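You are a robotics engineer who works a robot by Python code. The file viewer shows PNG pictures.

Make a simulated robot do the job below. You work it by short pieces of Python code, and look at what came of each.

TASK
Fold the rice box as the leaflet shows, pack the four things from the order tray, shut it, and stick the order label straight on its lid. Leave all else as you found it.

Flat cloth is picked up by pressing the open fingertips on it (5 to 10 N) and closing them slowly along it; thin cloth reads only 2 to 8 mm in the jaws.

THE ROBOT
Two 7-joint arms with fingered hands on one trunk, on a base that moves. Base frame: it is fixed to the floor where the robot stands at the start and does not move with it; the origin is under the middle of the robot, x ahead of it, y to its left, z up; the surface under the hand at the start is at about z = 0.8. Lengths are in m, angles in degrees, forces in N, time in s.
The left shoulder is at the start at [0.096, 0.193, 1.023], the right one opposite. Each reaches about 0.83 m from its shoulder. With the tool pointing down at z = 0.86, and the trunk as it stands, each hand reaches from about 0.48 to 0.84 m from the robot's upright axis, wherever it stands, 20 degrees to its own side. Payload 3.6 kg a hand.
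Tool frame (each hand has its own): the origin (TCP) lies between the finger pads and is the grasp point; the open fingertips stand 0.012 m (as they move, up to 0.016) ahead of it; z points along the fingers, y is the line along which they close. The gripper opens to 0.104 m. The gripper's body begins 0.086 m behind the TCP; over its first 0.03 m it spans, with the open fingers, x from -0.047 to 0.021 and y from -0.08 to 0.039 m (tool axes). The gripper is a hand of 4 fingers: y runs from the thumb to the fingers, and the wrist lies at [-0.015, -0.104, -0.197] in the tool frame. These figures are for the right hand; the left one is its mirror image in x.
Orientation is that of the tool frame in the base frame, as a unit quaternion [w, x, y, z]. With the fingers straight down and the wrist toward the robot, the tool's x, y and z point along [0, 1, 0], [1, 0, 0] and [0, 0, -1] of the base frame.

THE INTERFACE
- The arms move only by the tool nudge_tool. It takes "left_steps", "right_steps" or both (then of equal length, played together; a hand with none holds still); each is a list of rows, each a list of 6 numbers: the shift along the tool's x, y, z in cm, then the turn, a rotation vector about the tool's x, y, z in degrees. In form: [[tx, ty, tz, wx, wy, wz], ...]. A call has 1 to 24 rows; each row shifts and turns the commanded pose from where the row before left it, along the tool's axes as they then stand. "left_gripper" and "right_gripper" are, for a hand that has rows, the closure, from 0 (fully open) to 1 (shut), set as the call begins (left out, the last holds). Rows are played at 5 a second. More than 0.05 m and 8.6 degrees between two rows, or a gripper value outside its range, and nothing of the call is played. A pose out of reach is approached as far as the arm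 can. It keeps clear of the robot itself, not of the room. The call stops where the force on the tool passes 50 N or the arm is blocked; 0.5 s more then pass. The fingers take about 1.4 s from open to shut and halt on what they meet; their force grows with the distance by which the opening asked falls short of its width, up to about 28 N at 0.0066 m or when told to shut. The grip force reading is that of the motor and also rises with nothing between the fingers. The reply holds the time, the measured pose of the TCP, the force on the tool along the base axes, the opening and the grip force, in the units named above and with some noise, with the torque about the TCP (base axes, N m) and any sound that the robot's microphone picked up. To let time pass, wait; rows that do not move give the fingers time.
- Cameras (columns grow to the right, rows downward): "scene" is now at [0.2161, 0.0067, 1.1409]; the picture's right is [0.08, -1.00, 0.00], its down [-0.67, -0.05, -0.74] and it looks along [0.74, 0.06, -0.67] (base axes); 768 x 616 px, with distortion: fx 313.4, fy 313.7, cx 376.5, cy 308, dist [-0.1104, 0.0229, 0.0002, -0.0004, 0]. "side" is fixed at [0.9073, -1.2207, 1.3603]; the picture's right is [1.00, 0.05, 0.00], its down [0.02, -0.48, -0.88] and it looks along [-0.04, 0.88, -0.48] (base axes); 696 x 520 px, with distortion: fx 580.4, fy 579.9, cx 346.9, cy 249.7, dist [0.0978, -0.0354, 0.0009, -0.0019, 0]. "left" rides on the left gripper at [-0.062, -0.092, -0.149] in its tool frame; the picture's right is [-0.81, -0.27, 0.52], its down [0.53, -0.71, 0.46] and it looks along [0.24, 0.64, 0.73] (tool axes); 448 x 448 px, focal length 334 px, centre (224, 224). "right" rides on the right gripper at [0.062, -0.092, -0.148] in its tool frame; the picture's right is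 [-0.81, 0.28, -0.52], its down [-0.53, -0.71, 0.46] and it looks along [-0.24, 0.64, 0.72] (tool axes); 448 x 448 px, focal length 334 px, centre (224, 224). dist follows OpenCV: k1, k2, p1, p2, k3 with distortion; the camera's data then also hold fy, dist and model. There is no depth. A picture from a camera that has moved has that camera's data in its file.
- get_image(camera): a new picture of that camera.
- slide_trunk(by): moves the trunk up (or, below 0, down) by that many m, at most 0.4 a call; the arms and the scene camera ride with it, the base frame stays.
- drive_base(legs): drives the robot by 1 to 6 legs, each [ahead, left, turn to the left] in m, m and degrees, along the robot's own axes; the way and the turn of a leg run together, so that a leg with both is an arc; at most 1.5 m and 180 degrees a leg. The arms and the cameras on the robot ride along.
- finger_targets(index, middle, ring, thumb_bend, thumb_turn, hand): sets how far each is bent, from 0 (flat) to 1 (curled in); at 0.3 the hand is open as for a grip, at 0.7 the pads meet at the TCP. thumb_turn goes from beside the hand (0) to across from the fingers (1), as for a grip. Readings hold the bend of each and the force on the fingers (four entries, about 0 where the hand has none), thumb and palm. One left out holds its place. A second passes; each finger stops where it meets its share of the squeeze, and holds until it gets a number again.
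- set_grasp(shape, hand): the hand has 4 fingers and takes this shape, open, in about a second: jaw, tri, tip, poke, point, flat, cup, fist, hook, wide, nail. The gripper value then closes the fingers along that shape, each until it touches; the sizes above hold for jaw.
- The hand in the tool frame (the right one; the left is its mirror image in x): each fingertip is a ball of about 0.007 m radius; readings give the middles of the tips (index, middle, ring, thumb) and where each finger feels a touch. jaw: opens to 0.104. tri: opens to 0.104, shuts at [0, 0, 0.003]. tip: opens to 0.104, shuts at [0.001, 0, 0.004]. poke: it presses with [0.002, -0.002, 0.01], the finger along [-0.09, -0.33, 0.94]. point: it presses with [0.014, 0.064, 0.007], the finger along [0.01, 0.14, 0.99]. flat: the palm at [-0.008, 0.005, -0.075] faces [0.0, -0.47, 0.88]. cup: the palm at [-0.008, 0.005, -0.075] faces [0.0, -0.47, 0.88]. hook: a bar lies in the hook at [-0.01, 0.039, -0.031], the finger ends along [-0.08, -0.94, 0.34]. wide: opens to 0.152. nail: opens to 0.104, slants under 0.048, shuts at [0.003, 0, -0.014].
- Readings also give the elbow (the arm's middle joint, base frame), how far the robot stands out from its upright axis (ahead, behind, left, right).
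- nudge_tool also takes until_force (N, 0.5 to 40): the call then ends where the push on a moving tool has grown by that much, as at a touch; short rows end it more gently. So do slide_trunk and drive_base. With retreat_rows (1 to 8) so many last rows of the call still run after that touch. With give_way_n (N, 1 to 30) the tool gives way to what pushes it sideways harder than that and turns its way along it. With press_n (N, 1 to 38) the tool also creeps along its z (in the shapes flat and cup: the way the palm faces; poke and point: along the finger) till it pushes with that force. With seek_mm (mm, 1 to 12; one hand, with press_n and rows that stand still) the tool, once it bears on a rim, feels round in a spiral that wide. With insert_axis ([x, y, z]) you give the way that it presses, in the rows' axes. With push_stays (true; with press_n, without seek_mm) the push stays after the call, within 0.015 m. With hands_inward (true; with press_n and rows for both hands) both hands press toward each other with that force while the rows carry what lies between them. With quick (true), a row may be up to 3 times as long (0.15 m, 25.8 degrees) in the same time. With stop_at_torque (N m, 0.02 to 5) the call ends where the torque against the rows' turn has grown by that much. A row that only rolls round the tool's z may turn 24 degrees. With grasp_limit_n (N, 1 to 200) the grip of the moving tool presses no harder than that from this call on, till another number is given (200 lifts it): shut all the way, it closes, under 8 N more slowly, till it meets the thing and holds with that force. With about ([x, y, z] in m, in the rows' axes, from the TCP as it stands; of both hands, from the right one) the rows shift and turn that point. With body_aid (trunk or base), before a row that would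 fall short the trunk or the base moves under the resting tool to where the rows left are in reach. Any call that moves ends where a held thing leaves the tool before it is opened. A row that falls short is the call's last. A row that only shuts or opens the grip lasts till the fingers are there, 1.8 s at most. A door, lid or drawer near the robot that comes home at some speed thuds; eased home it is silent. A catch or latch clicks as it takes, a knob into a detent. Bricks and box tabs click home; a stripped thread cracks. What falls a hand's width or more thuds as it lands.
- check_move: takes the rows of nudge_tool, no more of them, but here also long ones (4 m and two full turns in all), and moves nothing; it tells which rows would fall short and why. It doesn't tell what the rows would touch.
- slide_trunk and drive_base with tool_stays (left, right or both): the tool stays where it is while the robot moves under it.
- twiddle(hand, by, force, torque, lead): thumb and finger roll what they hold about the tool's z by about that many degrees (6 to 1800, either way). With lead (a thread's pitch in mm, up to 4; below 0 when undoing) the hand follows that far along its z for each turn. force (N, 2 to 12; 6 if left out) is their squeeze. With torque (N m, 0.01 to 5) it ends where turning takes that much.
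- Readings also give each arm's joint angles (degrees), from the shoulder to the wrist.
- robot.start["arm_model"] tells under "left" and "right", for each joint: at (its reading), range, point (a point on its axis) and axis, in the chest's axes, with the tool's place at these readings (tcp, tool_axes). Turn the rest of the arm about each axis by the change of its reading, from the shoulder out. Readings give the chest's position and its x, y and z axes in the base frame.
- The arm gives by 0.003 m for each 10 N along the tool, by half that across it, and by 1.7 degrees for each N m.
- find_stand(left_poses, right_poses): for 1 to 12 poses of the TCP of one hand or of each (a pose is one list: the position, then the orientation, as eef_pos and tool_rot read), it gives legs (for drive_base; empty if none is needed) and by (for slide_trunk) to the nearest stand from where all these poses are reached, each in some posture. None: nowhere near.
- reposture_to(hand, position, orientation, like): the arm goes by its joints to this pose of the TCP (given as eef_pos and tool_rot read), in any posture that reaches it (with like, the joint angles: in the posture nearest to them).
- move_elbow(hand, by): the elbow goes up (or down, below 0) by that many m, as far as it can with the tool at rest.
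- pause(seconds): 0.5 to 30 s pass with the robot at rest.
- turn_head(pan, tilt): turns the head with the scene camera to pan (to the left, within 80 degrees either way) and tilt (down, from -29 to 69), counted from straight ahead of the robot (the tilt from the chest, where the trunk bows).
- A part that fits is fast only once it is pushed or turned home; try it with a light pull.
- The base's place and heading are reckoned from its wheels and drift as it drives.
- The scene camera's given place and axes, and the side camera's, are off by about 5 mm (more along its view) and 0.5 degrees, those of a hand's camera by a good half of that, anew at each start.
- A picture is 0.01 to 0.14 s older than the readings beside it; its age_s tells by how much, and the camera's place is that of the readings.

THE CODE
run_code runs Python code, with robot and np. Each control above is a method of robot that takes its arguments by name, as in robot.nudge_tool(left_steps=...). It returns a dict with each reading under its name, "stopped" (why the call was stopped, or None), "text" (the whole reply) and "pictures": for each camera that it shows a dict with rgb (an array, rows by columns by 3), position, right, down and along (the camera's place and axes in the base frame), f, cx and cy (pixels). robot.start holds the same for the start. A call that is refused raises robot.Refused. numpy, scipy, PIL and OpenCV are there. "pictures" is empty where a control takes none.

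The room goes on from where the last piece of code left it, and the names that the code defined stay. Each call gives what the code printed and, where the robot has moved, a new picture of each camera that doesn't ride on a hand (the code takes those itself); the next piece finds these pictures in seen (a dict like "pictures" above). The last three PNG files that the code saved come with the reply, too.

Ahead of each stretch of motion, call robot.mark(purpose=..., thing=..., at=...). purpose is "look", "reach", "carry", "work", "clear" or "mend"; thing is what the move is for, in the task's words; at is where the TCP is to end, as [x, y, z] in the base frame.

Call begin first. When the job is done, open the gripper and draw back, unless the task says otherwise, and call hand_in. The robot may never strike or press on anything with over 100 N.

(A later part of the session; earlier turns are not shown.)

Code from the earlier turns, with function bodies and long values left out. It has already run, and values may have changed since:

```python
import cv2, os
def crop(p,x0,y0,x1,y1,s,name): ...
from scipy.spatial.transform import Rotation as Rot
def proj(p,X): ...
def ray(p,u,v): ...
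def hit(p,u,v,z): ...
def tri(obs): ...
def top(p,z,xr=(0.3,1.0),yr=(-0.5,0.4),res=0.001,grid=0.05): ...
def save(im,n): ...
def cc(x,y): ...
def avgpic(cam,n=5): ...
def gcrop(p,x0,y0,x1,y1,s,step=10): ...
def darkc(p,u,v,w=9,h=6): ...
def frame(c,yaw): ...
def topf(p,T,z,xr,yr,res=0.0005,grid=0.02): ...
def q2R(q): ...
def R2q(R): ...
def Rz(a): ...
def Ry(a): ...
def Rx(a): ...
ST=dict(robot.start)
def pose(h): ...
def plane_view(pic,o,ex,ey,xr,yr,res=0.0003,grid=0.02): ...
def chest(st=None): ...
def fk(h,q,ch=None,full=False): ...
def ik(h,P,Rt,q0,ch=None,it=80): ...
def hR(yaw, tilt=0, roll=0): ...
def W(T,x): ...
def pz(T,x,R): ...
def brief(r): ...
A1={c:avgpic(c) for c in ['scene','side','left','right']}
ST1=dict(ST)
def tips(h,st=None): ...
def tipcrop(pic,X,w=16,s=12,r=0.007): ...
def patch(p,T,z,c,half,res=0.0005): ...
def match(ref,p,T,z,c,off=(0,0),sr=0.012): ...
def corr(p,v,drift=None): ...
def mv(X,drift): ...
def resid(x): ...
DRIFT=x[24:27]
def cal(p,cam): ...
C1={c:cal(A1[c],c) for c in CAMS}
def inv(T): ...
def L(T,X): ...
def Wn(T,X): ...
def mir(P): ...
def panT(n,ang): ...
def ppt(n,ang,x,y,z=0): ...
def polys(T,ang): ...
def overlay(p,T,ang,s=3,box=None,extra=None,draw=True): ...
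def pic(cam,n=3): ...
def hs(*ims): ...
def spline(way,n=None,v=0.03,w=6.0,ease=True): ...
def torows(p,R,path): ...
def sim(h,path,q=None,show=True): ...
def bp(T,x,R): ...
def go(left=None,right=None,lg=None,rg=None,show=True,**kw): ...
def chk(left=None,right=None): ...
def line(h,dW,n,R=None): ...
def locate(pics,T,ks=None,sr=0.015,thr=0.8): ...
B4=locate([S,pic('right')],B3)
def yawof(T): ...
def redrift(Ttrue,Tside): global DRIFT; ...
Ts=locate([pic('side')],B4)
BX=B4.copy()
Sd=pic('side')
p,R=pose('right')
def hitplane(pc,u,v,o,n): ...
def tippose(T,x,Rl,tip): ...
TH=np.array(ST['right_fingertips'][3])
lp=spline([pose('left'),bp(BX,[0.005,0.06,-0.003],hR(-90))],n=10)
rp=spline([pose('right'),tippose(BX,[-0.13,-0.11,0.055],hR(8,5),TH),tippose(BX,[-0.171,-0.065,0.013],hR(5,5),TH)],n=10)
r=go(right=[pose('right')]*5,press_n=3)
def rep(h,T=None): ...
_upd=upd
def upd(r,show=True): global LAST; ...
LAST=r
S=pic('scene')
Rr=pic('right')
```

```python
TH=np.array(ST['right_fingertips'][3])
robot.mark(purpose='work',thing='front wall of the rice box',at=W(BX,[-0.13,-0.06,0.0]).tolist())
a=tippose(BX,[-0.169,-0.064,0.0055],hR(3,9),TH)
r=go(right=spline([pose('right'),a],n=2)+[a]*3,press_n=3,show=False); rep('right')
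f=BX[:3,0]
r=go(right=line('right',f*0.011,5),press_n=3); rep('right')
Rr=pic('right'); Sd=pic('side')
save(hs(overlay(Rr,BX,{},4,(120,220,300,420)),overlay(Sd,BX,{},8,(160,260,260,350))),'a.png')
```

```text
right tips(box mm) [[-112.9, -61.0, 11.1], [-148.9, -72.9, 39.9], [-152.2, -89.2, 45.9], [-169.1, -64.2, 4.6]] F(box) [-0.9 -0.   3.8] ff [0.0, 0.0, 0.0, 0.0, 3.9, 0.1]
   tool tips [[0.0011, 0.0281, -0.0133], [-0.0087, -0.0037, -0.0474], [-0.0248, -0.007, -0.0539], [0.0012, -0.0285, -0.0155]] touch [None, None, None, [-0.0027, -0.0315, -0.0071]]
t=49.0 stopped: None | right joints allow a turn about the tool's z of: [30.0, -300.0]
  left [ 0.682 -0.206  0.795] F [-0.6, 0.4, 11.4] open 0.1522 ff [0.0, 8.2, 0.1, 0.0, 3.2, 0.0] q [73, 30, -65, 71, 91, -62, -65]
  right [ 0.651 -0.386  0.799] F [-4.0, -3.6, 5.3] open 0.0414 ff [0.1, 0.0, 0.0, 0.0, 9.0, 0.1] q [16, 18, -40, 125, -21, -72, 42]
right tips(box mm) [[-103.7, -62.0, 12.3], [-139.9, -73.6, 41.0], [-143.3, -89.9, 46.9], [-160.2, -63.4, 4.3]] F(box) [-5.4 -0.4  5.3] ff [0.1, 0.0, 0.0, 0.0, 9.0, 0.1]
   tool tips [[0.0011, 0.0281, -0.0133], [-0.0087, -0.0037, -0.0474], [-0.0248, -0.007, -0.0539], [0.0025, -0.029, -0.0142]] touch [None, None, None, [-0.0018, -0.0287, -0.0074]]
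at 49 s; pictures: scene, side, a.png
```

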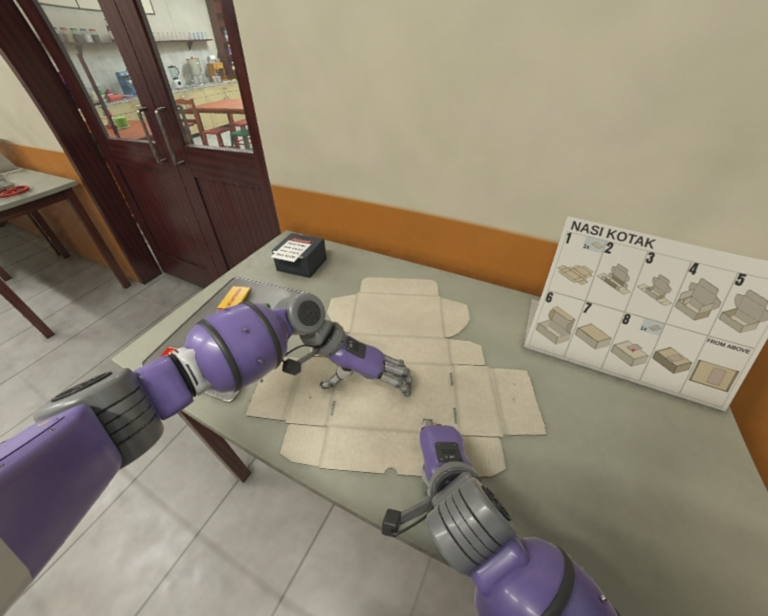

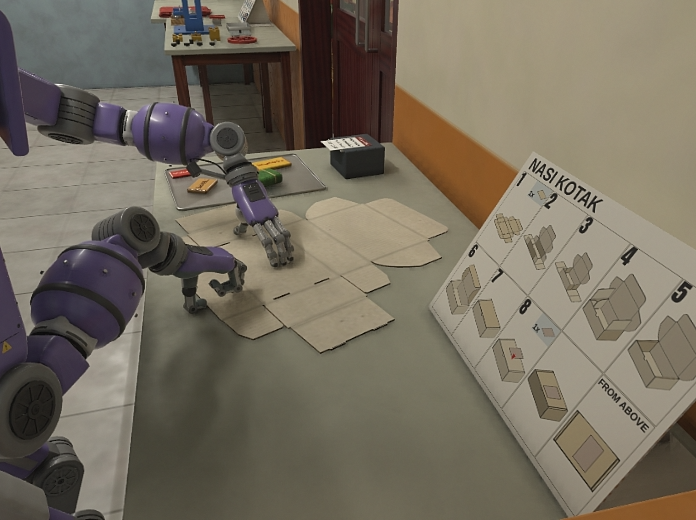

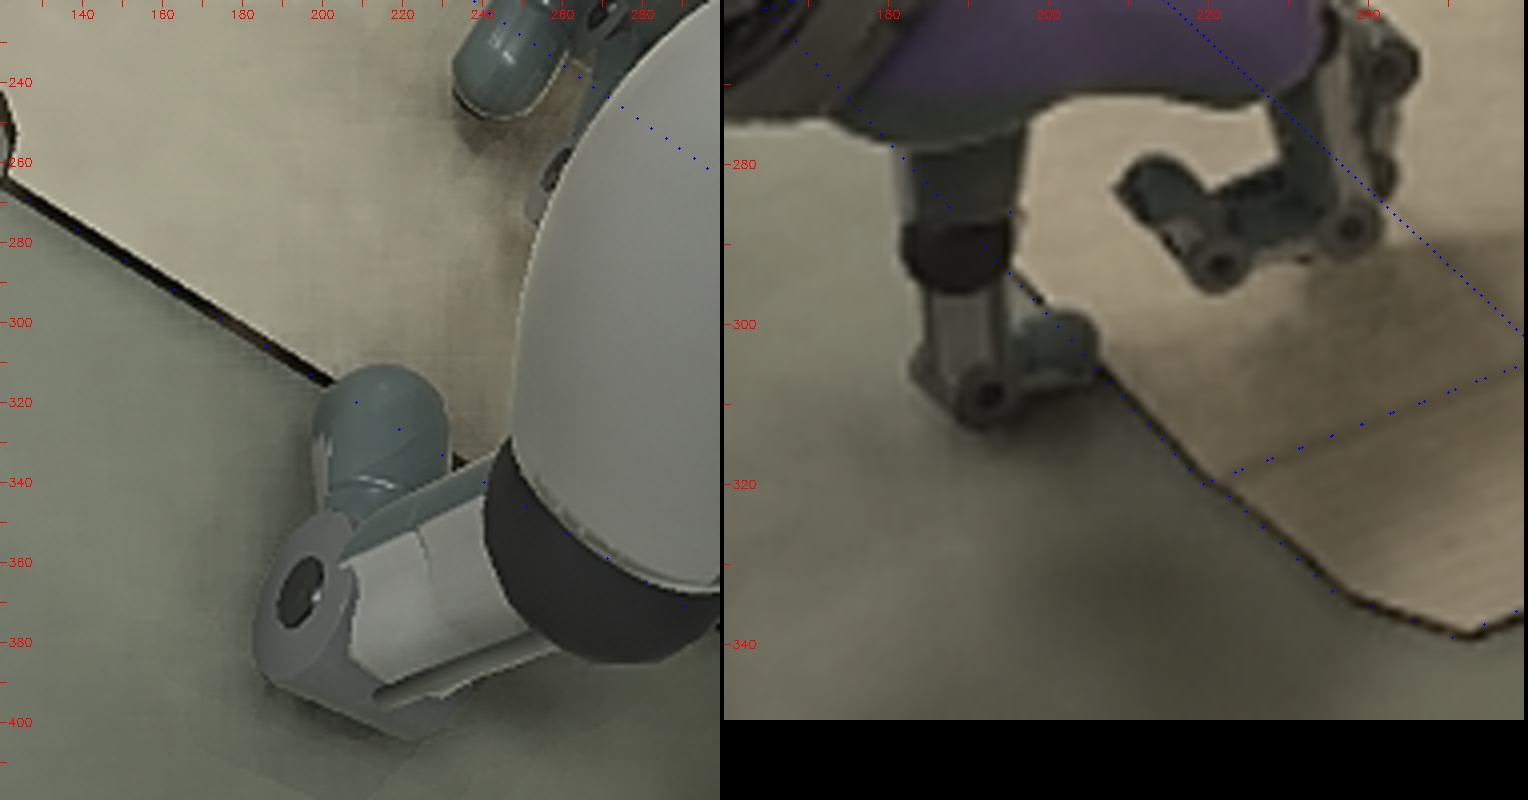

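```python
def arcpts(p,c,axis,angs,dr=None):
    out=[]; axis=np.array(axis,float); c=np.array(c,float); d=np.array(p,float)-c; ax=axis*(d@axis); rad=d-ax
    for i,a in enumerate(angs):
        k=1 if dr is None else 1+dr[i]/np.linalg.norm(rad)
        out.append(c+ax+Rot.from_rotvec(axis*np.radians(a)).apply(rad)*k)
    return out
def tipath(h,i,pts,Rls=None,T=None):
    T=BX if T is None else T
    p,R=pose(h); tp=np.array(ST[h+'_fingertips'][i]) if isinstance(i,int) else np.array(i)
    return [((W(T,x)-R@tp,R) if Rls is None else tippose(T,x,Rls[k],tp)) for k,x in enumerate(pts)]
t0=L(BX,tips('right')[3])
r=go(right=tipath('right',3,arcpts(t0,[-0.079,0,-0.001],[0,1,0],[2,5,9,14,20,25]))); rep('right')
Rr=pic('right'); Sd=pic('side')
save(hs(overlay(Rr,BX,{'F':25},3,(60,180,300,420)),overlay(Sd,BX,{'F':25},6,(150,230,300,350))),'a.png')
```

```text
t=50.7 stopped: None | right joints allow a turn about the tool's z of: [30.0, -300.0]
  left [ 0.683 -0.206  0.795] F [0.0, 2.0, 12.2] open 0.1517 ff [0.0, 8.5, 0.1, 0.0, 3.6, 0.0] q [73, 30, -65, 71, 91, -61, -65]
  right [ 0.658 -0.377  0.832] F [-0.1, 0.7, 0.3] open 0.0412 ff [0.0, 0.1, 0.0, 0.0, 0.0, 0.0] q [19, 16, -39, 129, -19, -79, 39]
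right tips(box mm) [[-92.1, -59.8, 45.3], [-128.3, -71.5, 74.0], [-131.8, -87.8, 79.9], [-149.3, -62.4, 37.8]] F(box) [0.4 0.6 0.3] ff [0.0, 0.1, 0.0, 0.0, 0.0, 0.0]
   tool tips [[0.0011, 0.0281, -0.0133], [-0.0087, -0.0037, -0.0474], [-0.0248, -0.007, -0.0539], [0.0014, -0.0296, -0.0148]] touch None
at 51 s; pictures: scene, side, a.png
```

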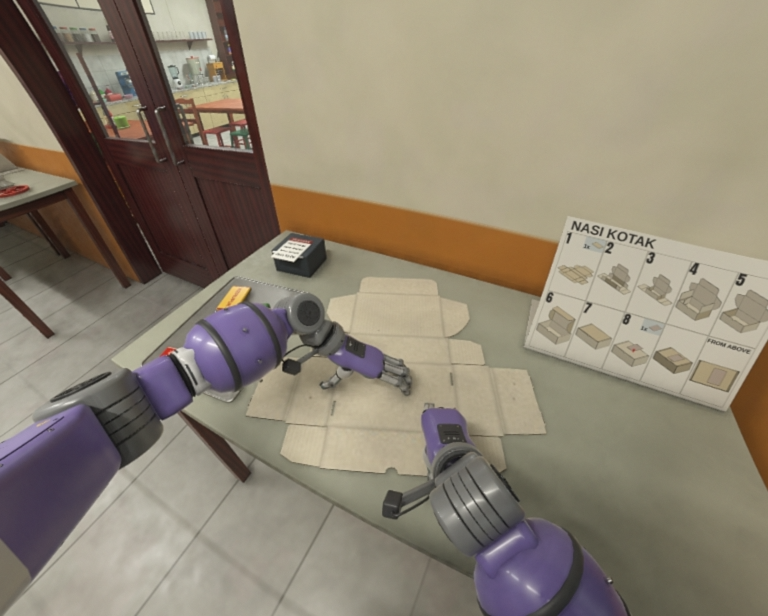

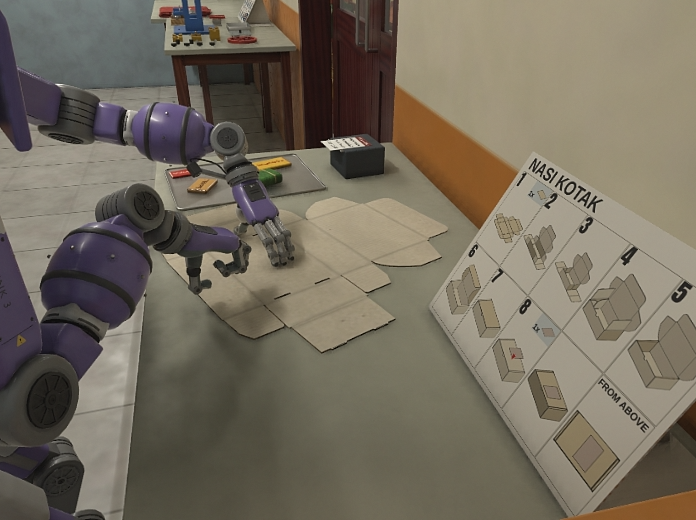

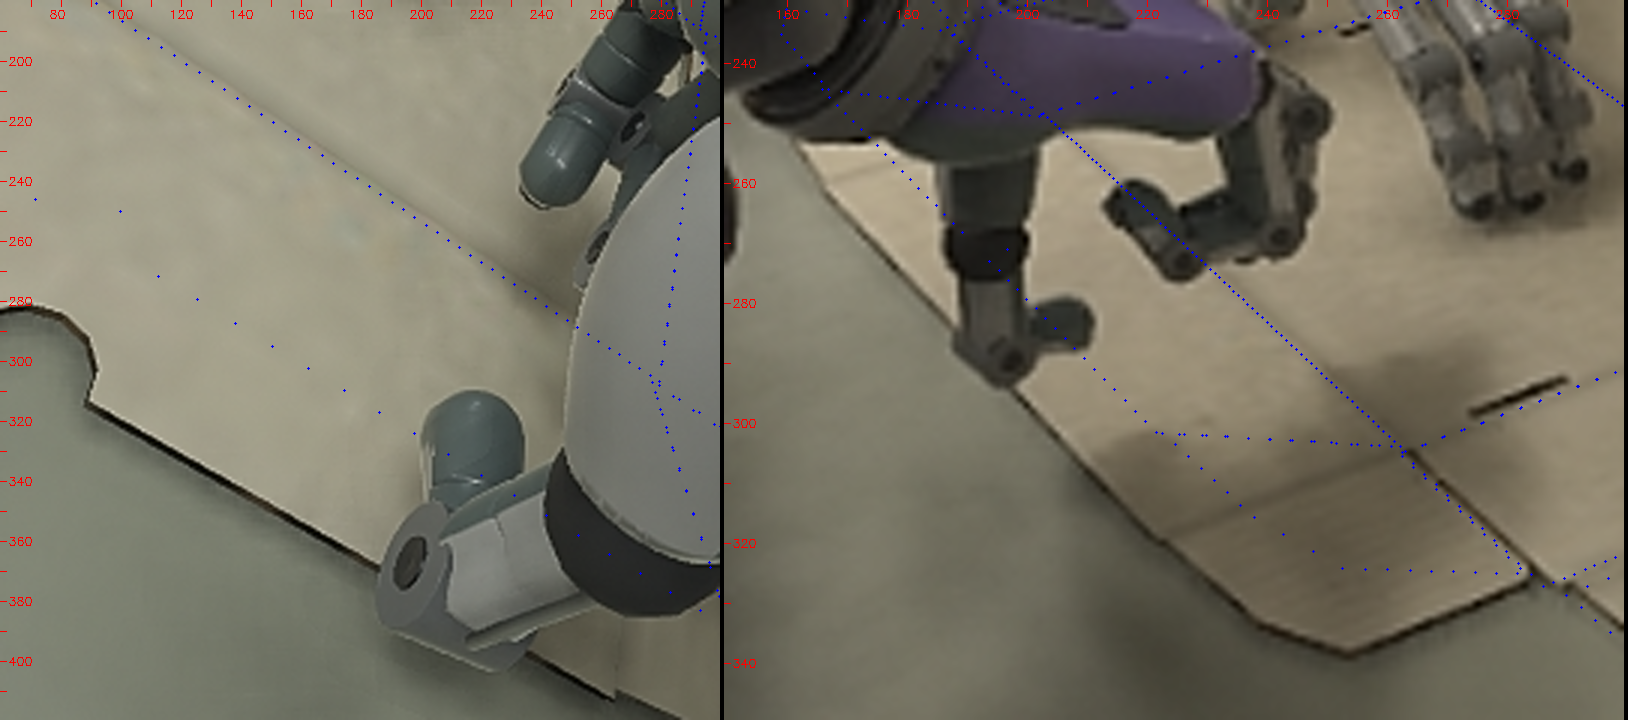

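```python
Rr=pic('right',6); p,R=pose('right')
save(hs(gcrop(Rr,175,300,255,410,9),gcrop(Rr,220,195,290,260,10)),'a.png')
save(hs(gcrop(A1['right'],150,350,240,440,9),gcrop(A1['side'],95,185,135,225,18)),'b.png')
```

```text
at 51 s; pictures: a.png, b.png
```

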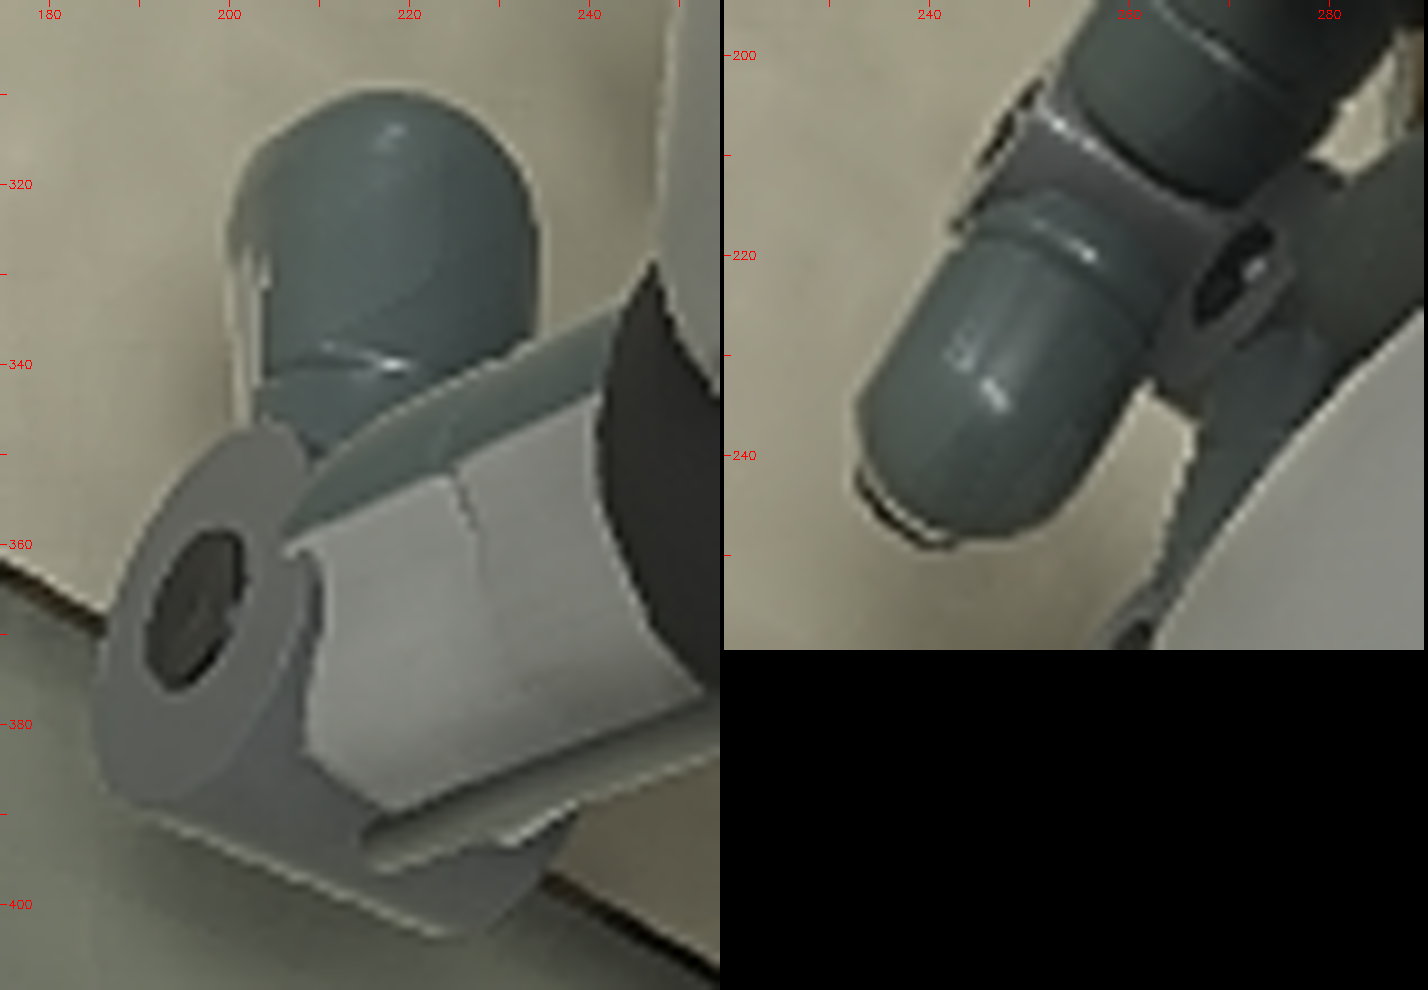

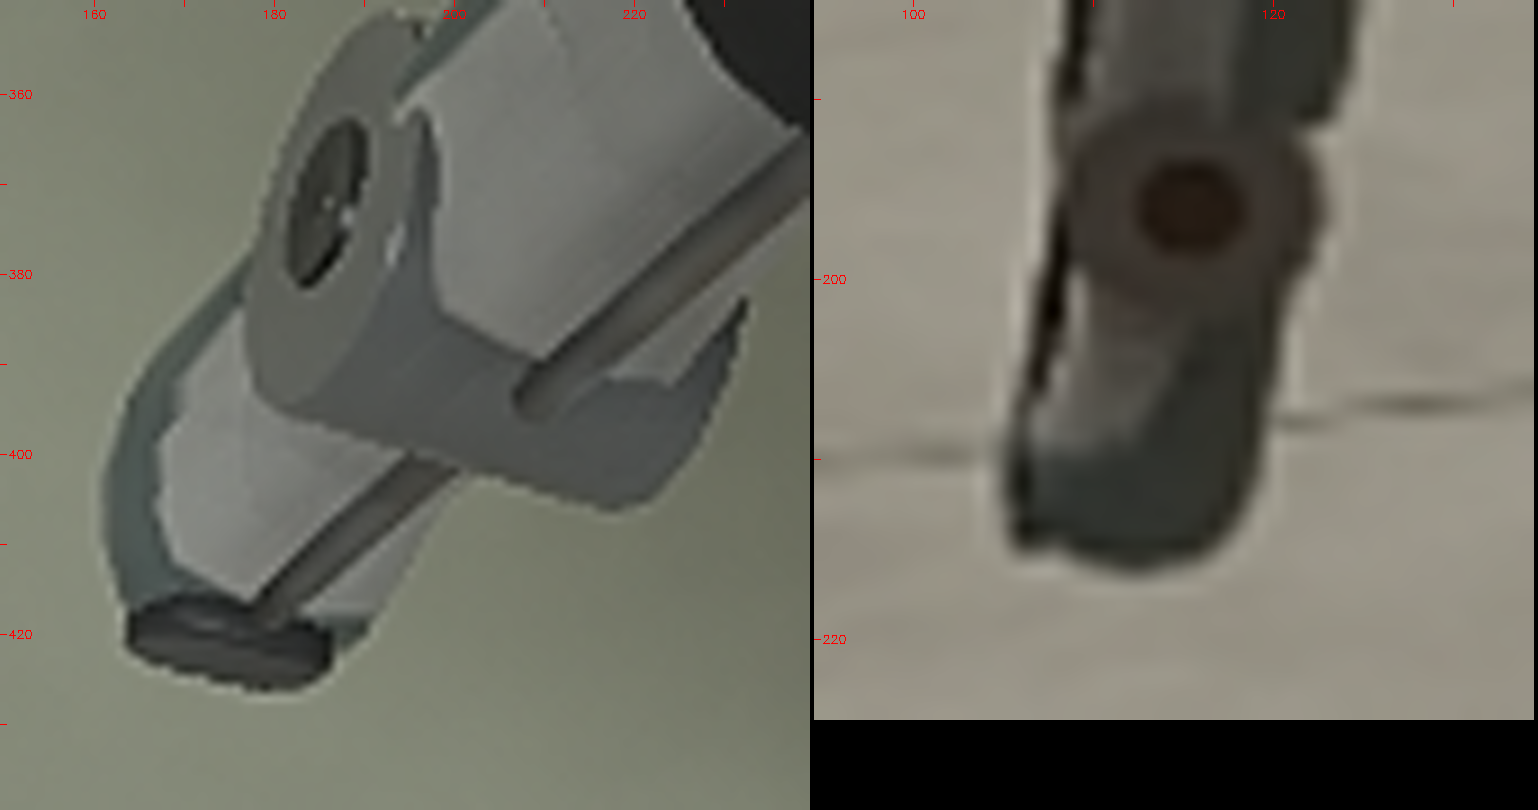

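```python
def toolcam(pc,st,h):
    p=np.array(st[h+'_eef_pos']);R=q2R(st[h+'_tool_rot']); q=dict(pc)
    q['position']=R.T@(pc['position']-p)
    for k in('right','down','along'): q[k]=R.T@pc[k]
    return q
def axis_from(c,cen,l1,l2,ratio):
    v=ray(c,*cen); n=np.cross(ray(c,*l1),ray(c,*l2)); n/=np.linalg.norm(n)
    t=np.cross(n,v); t/=np.linalg.norm(t)
    if t@(ray(c,*l2)-ray(c,*l1))<0: t=-t
    return -(ratio*v+np.sqrt(1-ratio**2)*t)
c=toolcam(Rr,ST,'right')
ax=axis_from(c,(196.3,367.5),(191,389.5),(225,403.5),0.43); print('nail shape IP axis',ax)
for d in (0.128,0.134,0.14): print(' face',c['position']+d*ray(c,196.3,367.5),'centre',c['position']+d*ray(c,196.3,367.5)-0.0095*ax)
for d in (0.145,0.153,0.16): print(' ball',c['position']+d*ray(c,217,327))
for d in (0.185,0.195): print(' idx ball',c['position']+d*ray(c,245,236),'dip',c['position']+(d+0.0)*ray(c,259,216))
c1=toolcam(C1['right'],ST1,'right')
ax1=axis_from(c1,(186,372),(182,395),(216,406),0.36); print('jaw IP axis',ax1)
for d in (0.128,0.134,0.14): print(' face',c1['position']+d*ray(c1,186,372),'centre',c1['position']+d*ray(c1,186,372)-0.0095*ax1)
for d in (0.153,0.16,0.165): print(' ball',c1['position']+d*ray(c1,178,405),'nail',c1['position']+d*ray(c1,175,421))
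s1=toolcam(C1['side'],ST1,'right')
print(tri([(c1,178,405),(s1,113,210)]),tri([(c1,175,421),(s1,106,212)]),tri([(c1,202,378),(s1,115.5,195)]))
print(ST['right_fingertips'])
```

```text
nail shape IP axis [ 0.995 -0.093 -0.037]
 face [ 0.013 -0.056 -0.036] centre [ 0.004 -0.056 -0.036]
 face [ 0.011 -0.055 -0.031] centre [ 0.002 -0.054 -0.031]
 face [ 0.009 -0.053 -0.026] centre [-0.001 -0.052 -0.025]
 ball [ 0.007 -0.035 -0.028]
 ball [ 0.004 -0.032 -0.021]
 ball [ 0.001 -0.029 -0.015]
 idx ball [ 0.003  0.024 -0.018] dip [ 0.003  0.034 -0.028]
 idx ball [-0.     0.03  -0.011] dip [-0.     0.04  -0.021]
jaw IP axis [ 0.991 -0.134  0.027]
 face [ 0.016 -0.06  -0.034] centre [ 0.006 -0.058 -0.034]
 face [ 0.014 -0.058 -0.028] centre [ 0.004 -0.057 -0.029]
 face [ 0.012 -0.056 -0.023] centre [ 0.002 -0.055 -0.023]
 ball [ 0.005 -0.065 -0.009] nail [ 0.003 -0.07  -0.009]
 ball [ 0.002 -0.063 -0.003] nail [ 0.001 -0.069 -0.002]
 ball [ 0.    -0.063  0.002] nail [-0.001 -0.068  0.002]
(array([ 0.001, -0.061,  0.001]), [array([ 0.7, -3.4]), array([-1.1,  0.3])]) (array([-0.001, -0.068,  0.002]), [array([ 0.1, -0.4]), array([-0.1,  0. ])]) (array([ 0.002, -0.054, -0.018]), [array([ 0.1, -0.5]), array([-0.2,  0.1])])
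[[0.0011, 0.0281, -0.0133], [-0.0087, -0.0037, -0.0474], [-0.0248, -0.007, -0.0539], [0.0014, -0.0296, -0.0148]]
at 51 s; pictures: none, as the robot has not moved
```

```python
robot.mark(purpose='mend',thing='front wall of the rice box',at=W(BX,[-0.135,-0.06,0.0]).tolist())
r=upd(robot.finger_targets(index=0.92,hand='right'),False); print(ST['right_fingertips'],ST['right_bend'])
TH=np.array(ST['right_fingertips'][3])
a=tippose(BX,[-0.168,-0.064,0.007],hR(0,-3),TH)
r=go(right=spline([pose('right'),tippose(BX,[-0.167,-0.064,0.022],hR(0,0),TH),a],n=5)+[a],show=False); rep('right')
r=go(right=[pose('right')]*4,press_n=3,show=False); rep('right')
def look2(ang,bs=(150,260,260,350)):
    Rr=pic('right'); Sd=pic('side')
    return hs(overlay(Rr,BX,ang,4,(120,240,290,420),draw=False),overlay(Sd,BX,ang,8,bs,draw=False))
i1=look2({})
r=go(right=line('right',BX[:3,0]*0.010,6),press_n=3,show=False); rep('right')
i2=look2({})
save(np.vstack([i1,i2]),'a.png')
```

```text
[[0.0055, -0.0038, -0.0318], [-0.0087, -0.0037, -0.0474], [-0.0248, -0.007, -0.0539], [0.0014, -0.0296, -0.0148]] [0.85, 0.93, 0.95, 0.42, 1.0]
right tips(box mm) [[-150.0, -62.7, 32.5], [-138.8, -75.0, 36.2], [-141.7, -91.1, 42.9], [-166.4, -65.0, 5.0]] F(box) [ 0.6  0.8 -0.3] ff [0.0, 0.0, 0.0, 0.0, 0.1, 0.0]
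   tool tips [[0.0036, -0.0147, -0.0431], [-0.0087, -0.0037, -0.0474], [-0.0248, -0.007, -0.0539], [0.0014, -0.0296, -0.0148]] touch None
right tips(box mm) [[-151.5, -62.2, 32.0], [-140.3, -74.5, 35.7], [-143.2, -90.6, 42.4], [-167.9, -64.4, 4.5]] F(box) [-0.3 -0.5  4.6] ff [0.0, 0.1, 0.0, 0.1, 3.9, 0.0]
   tool tips [[0.0036, -0.0147, -0.0431], [-0.0087, -0.0037, -0.0474], [-0.0248, -0.007, -0.0539], [0.0014, -0.0296, -0.0148]] touch [None, None, None, [-0.003, -0.0238, -0.0069]]
right tips(box mm) [[-141.5, -61.8, 31.5], [-130.2, -74.0, 35.2], [-133.1, -90.1, 42.0], [-157.9, -64.1, 4.0]] F(box) [-4.2  0.1  6.2] ff [0.1, 0.1, 0.0, 0.0, 6.3, 0.1]
   tool tips [[0.0036, -0.0147, -0.0431], [-0.0087, -0.0037, -0.0474], [-0.0248, -0.007, -0.0539], [0.0014, -0.0296, -0.0148]] touch [None, None, None, [-0.002, -0.0237, -0.0086]]
at 56 s; pictures: scene, side, a.png
```

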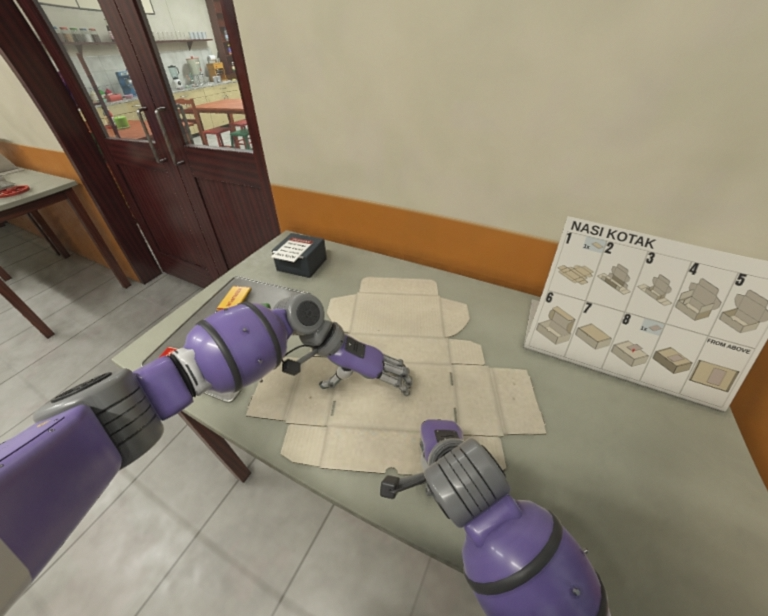

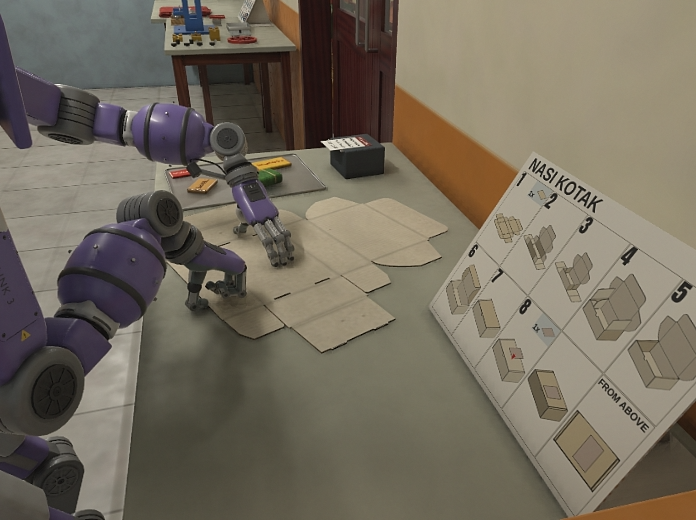

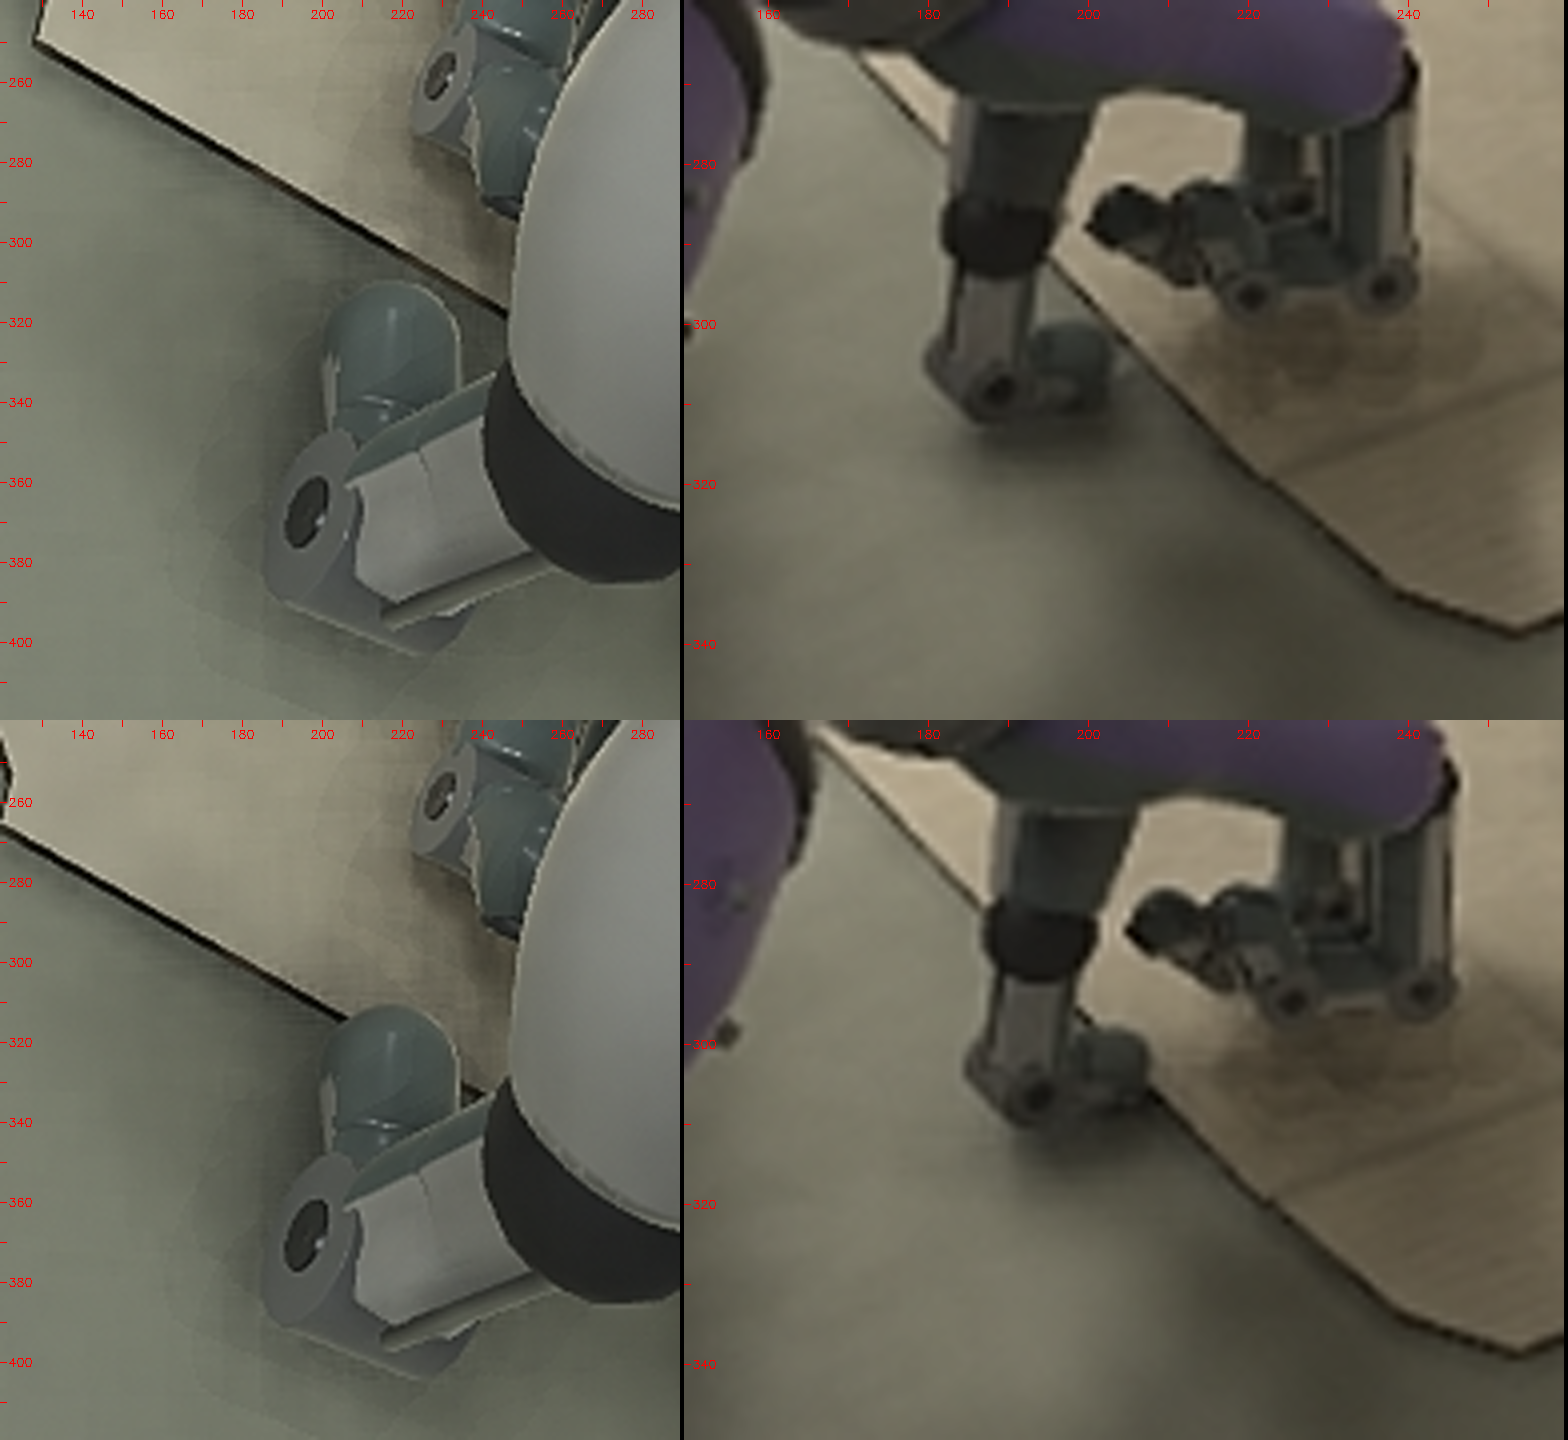

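```python
def fitang(pc,n,ang,x,y,uv,T=None):
    T=BX if T is None else T
    best=min(((np.linalg.norm(proj(pc,W(T,ppt(n,{**ang,n:a},x,y)))-uv),a) for a in np.arange(-10,190,0.5))); return best
Rr=pic('right'); Sd=pic('side')
i1=hs(overlay(Rr,BX,{},4,(100,240,270,400)),overlay(Sd,BX,{},8,(180,270,290,350)))
t0=L(BX,tips('right')[3])
robot.mark(purpose='work',thing='front wall of the rice box',at=W(BX,[-0.05,-0.06,0.05]).tolist())
r=go(right=tipath('right',3,arcpts(t0,[-0.079,0,-0.001],[0,1,0],[1.5,3,5],[-0.0003,-0.0006,-0.001])),show=False); rep('right')
Rr=pic('right'); Sd=pic('side')
i2=hs(overlay(Rr,BX,{},4,(100,240,270,400)),overlay(Sd,BX,{},8,(180,270,290,350)))
save(np.vstack([i1,i2]),'a.png')
```

```text
right tips(box mm) [[-139.2, -62.5, 34.9], [-128.0, -74.8, 38.6], [-130.9, -90.9, 45.3], [-156.0, -64.7, 6.7]] F(box) [-4.3 -0.3 -0.1] ff [0.0, 0.0, 0.0, 0.0, 4.1, 0.1]
   tool tips [[0.0036, -0.0147, -0.0431], [-0.0087, -0.0037, -0.0474], [-0.0248, -0.007, -0.0539], [0.0015, -0.03, -0.0141]] touch [None, None, None, [-0.0019, -0.025, -0.0076]]
at 57 s; pictures: scene, side, a.png
```

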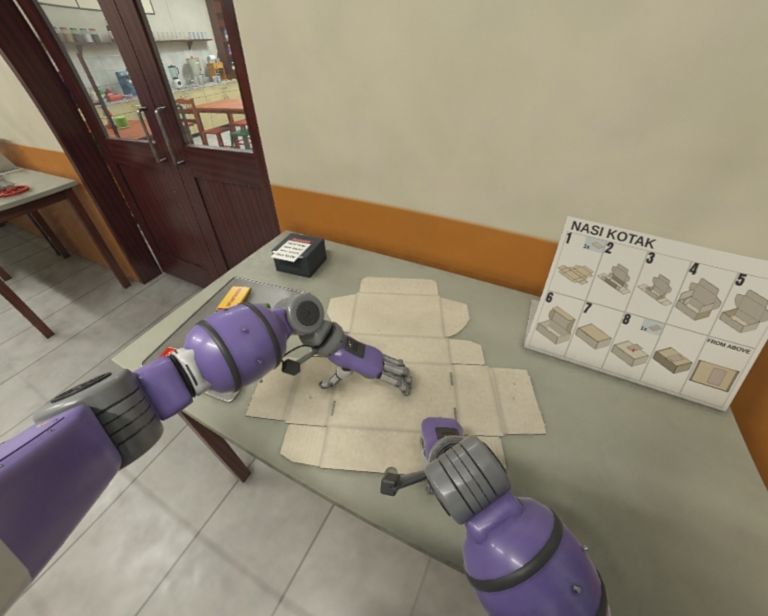

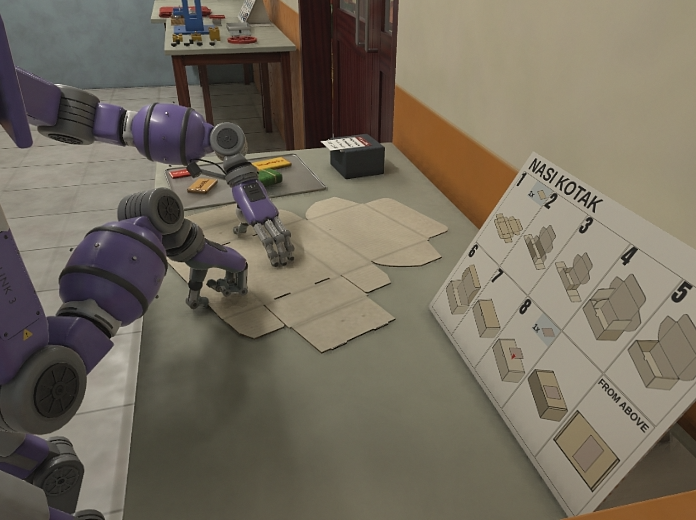

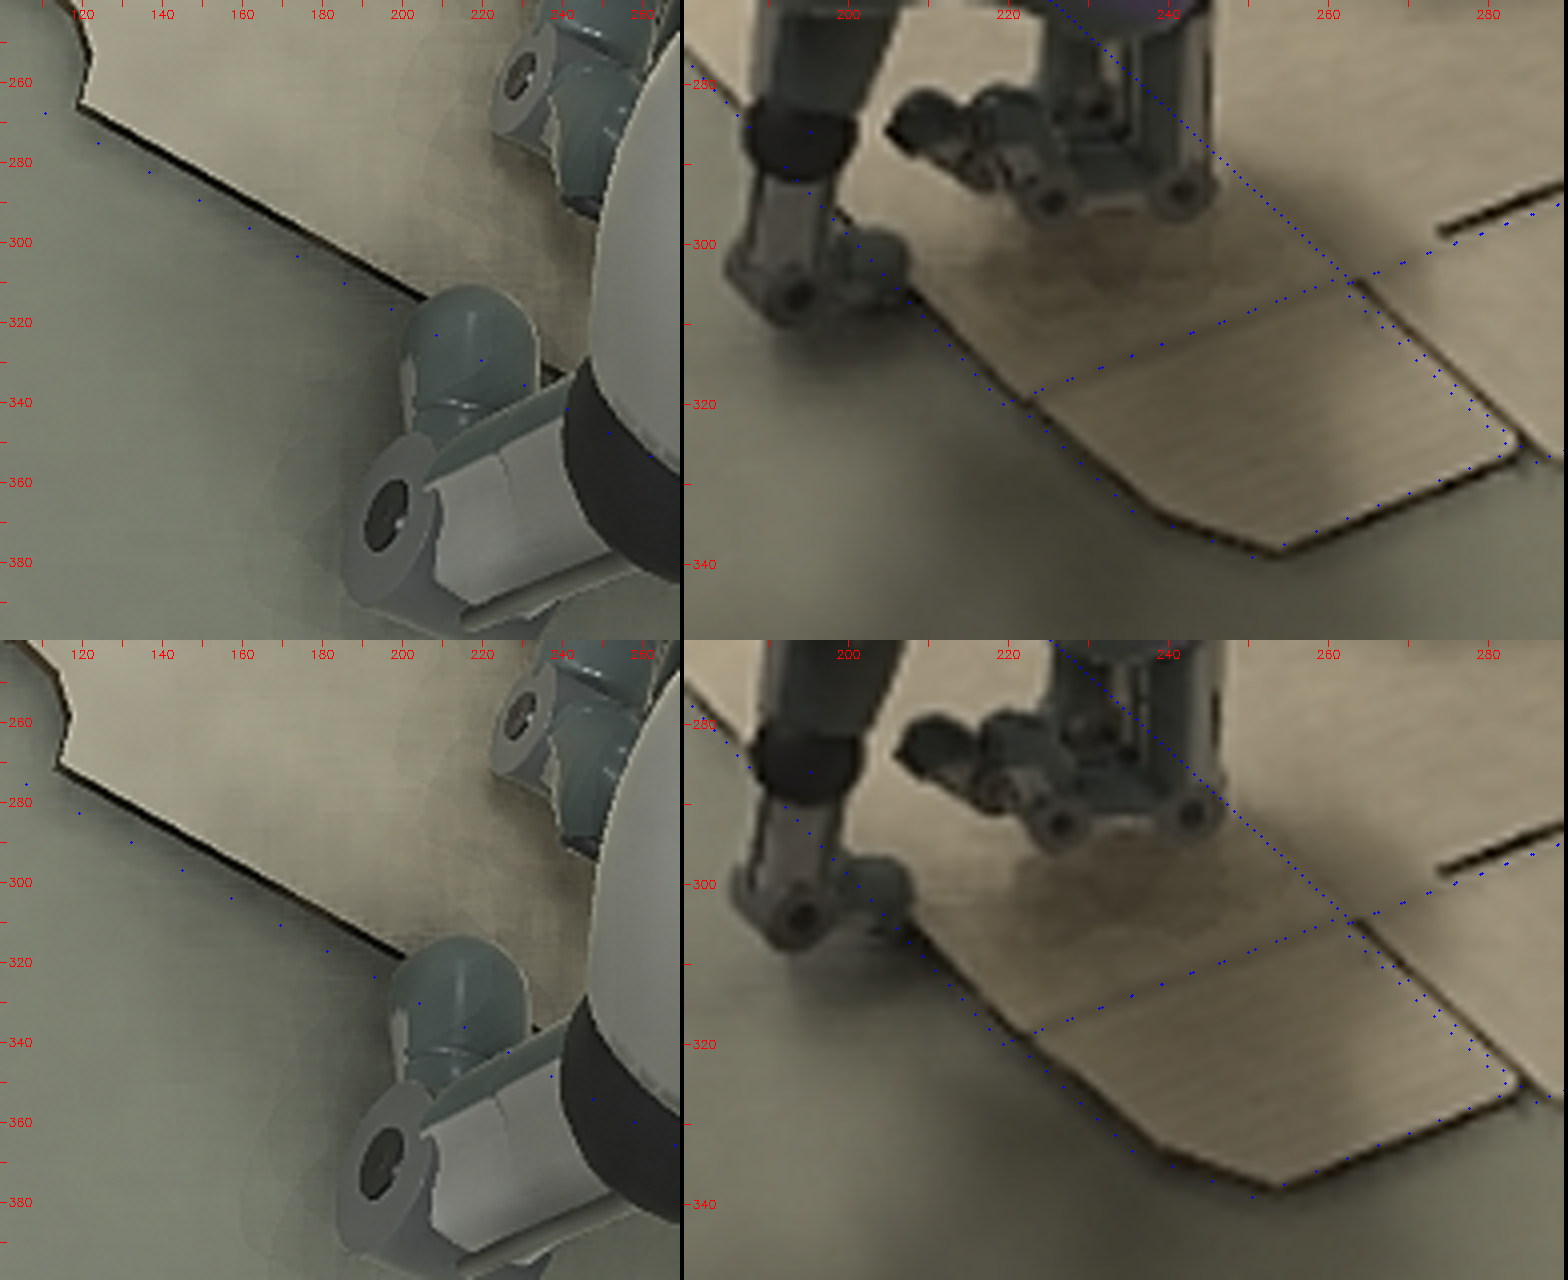

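```python
t0=L(BX,tips('right')[3])
r=go(right=tipath('right',3,arcpts(t0,[-0.077,0,-0.002],[0,1,0],[2,4,6,8,10],[0,0,-0.0002,-0.0004,-0.0005])),show=False); rep('right')
Rr=pic('right'); Sd=pic('side')
i2=hs(overlay(Rr,BX,{},4,(100,240,270,400)),overlay(Sd,BX,{},8,(180,270,290,350)))
save(i2,'a.png')
```

```text
right tips(box mm) [[-136.3, -63.1, 51.4], [-125.1, -75.3, 55.2], [-128.1, -91.4, 61.9], [-151.9, -65.4, 23.8]] F(box) [ 0.2 -1.   0.5] ff [0.0, 0.0, 0.0, 0.0, 0.1, 0.1]
   tool tips [[0.0036, -0.0147, -0.0431], [-0.0087, -0.0037, -0.0474], [-0.0248, -0.007, -0.0539], [0.0013, -0.0289, -0.0147]] touch None
at 59 s; pictures: scene, side, a.png
```

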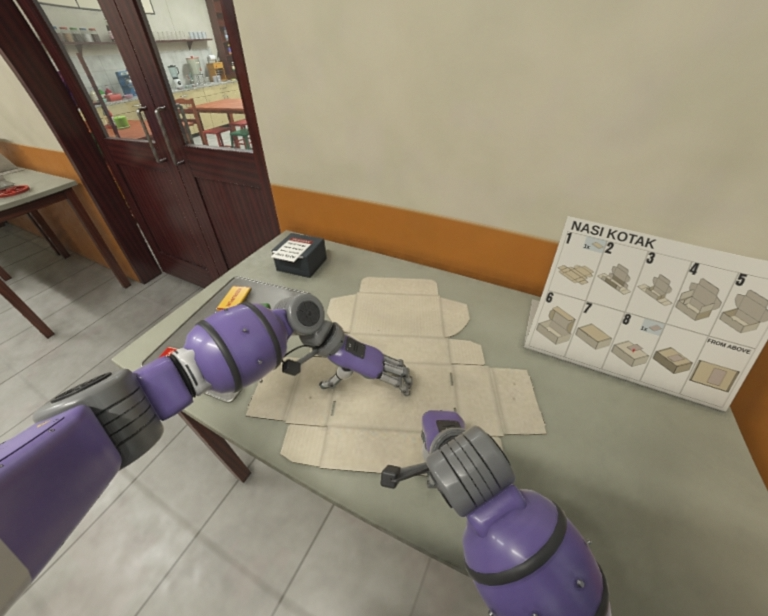

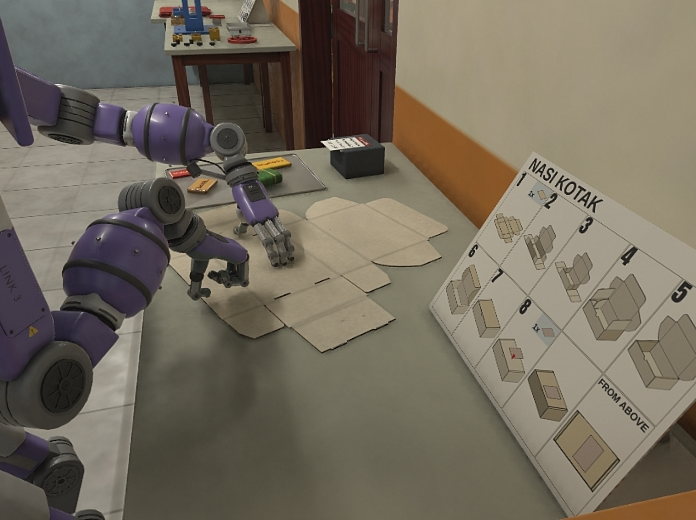

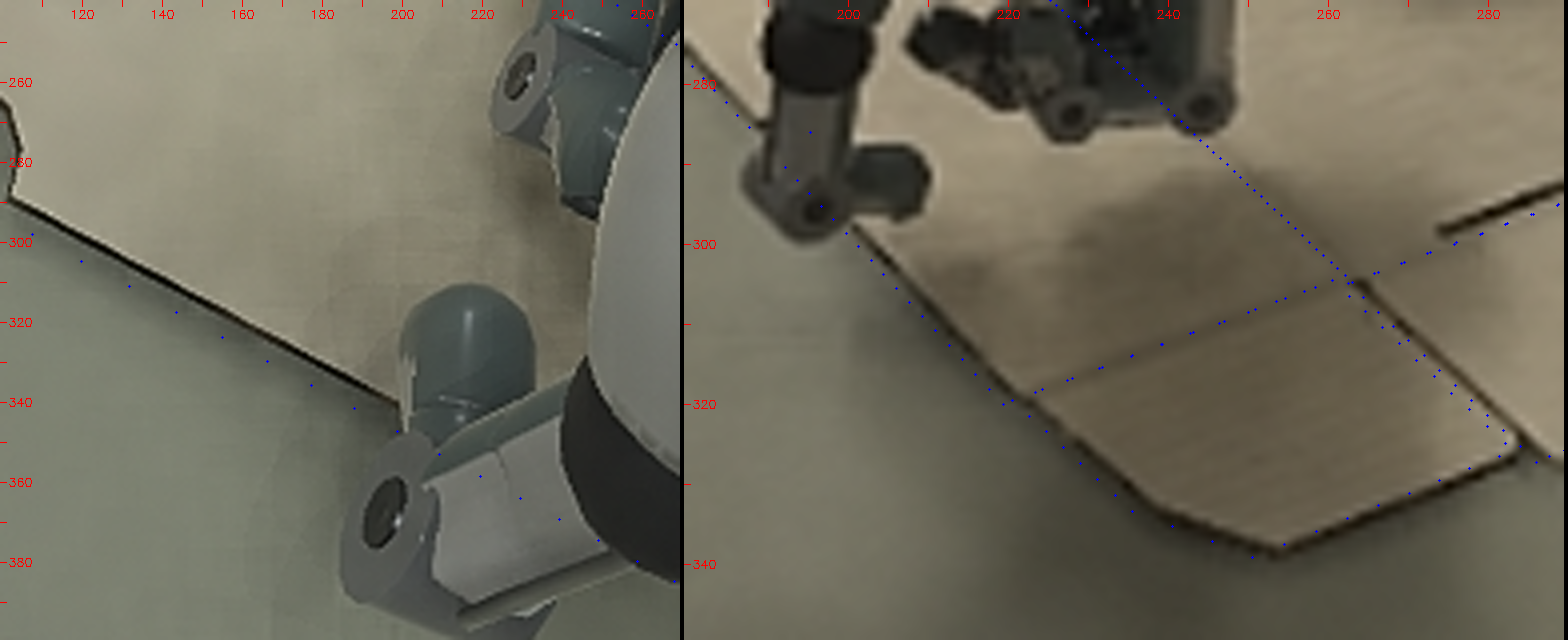

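```python
S=pic('scene'); BX=locate([S,pic('side')],BX)
TL=np.array([0.001,-0.0827,-0.0133]); TJ=np.array([-0.0006,-0.059,0.0021])
la=tippose(BX,[0.095,0.21,0.0075],hR(-50,25),TL); ra=tippose(BX,[0.095,-0.21,0.0075],hR(45,15),TJ)
p,R=pose('left')
lp=spline([(p,R),(p+[0,0,0.025],R),tippose(BX,[0.085,0.2,0.035],hR(-55,22),TL),la],n=14)
p,R=pose('right')
rp=spline([(p,R),tippose(BX,[-0.1,-0.11,0.05],hR(12,5),TJ),tippose(BX,[0.08,-0.2,0.035],hR(42,14),TJ),ra],n=14)
sim('left',lp); sim('right',rp); chk(lp,rp)
```

```text
n 26 err 0.45 in robot frame [0.599 0.073 0.804] 21.87
left worst 0.0 max step 4 end [ 65.  28. -36.  52. 100. -45. -71.]
right worst 0.0 max step 10 end [ 63.  25. -30.  61.  73. -49. -48.]
every row is in reach
left fingertips at the last pose, as now bent (base frame): [[0.802, -0.068, 0.875], [0.807, -0.052, 0.873], [0.809, -0.035, 0.877], [0.653, -0.03, 0.809]]
right fingertips at the last pose, as now bent (base frame): [[0.919, -0.327, 0.865], [0.933, -0.319, 0.872], [0.948, -0.326, 0.879], [0.921, -0.334, 0.835]]
at 59 s; pictures: scene, side
```

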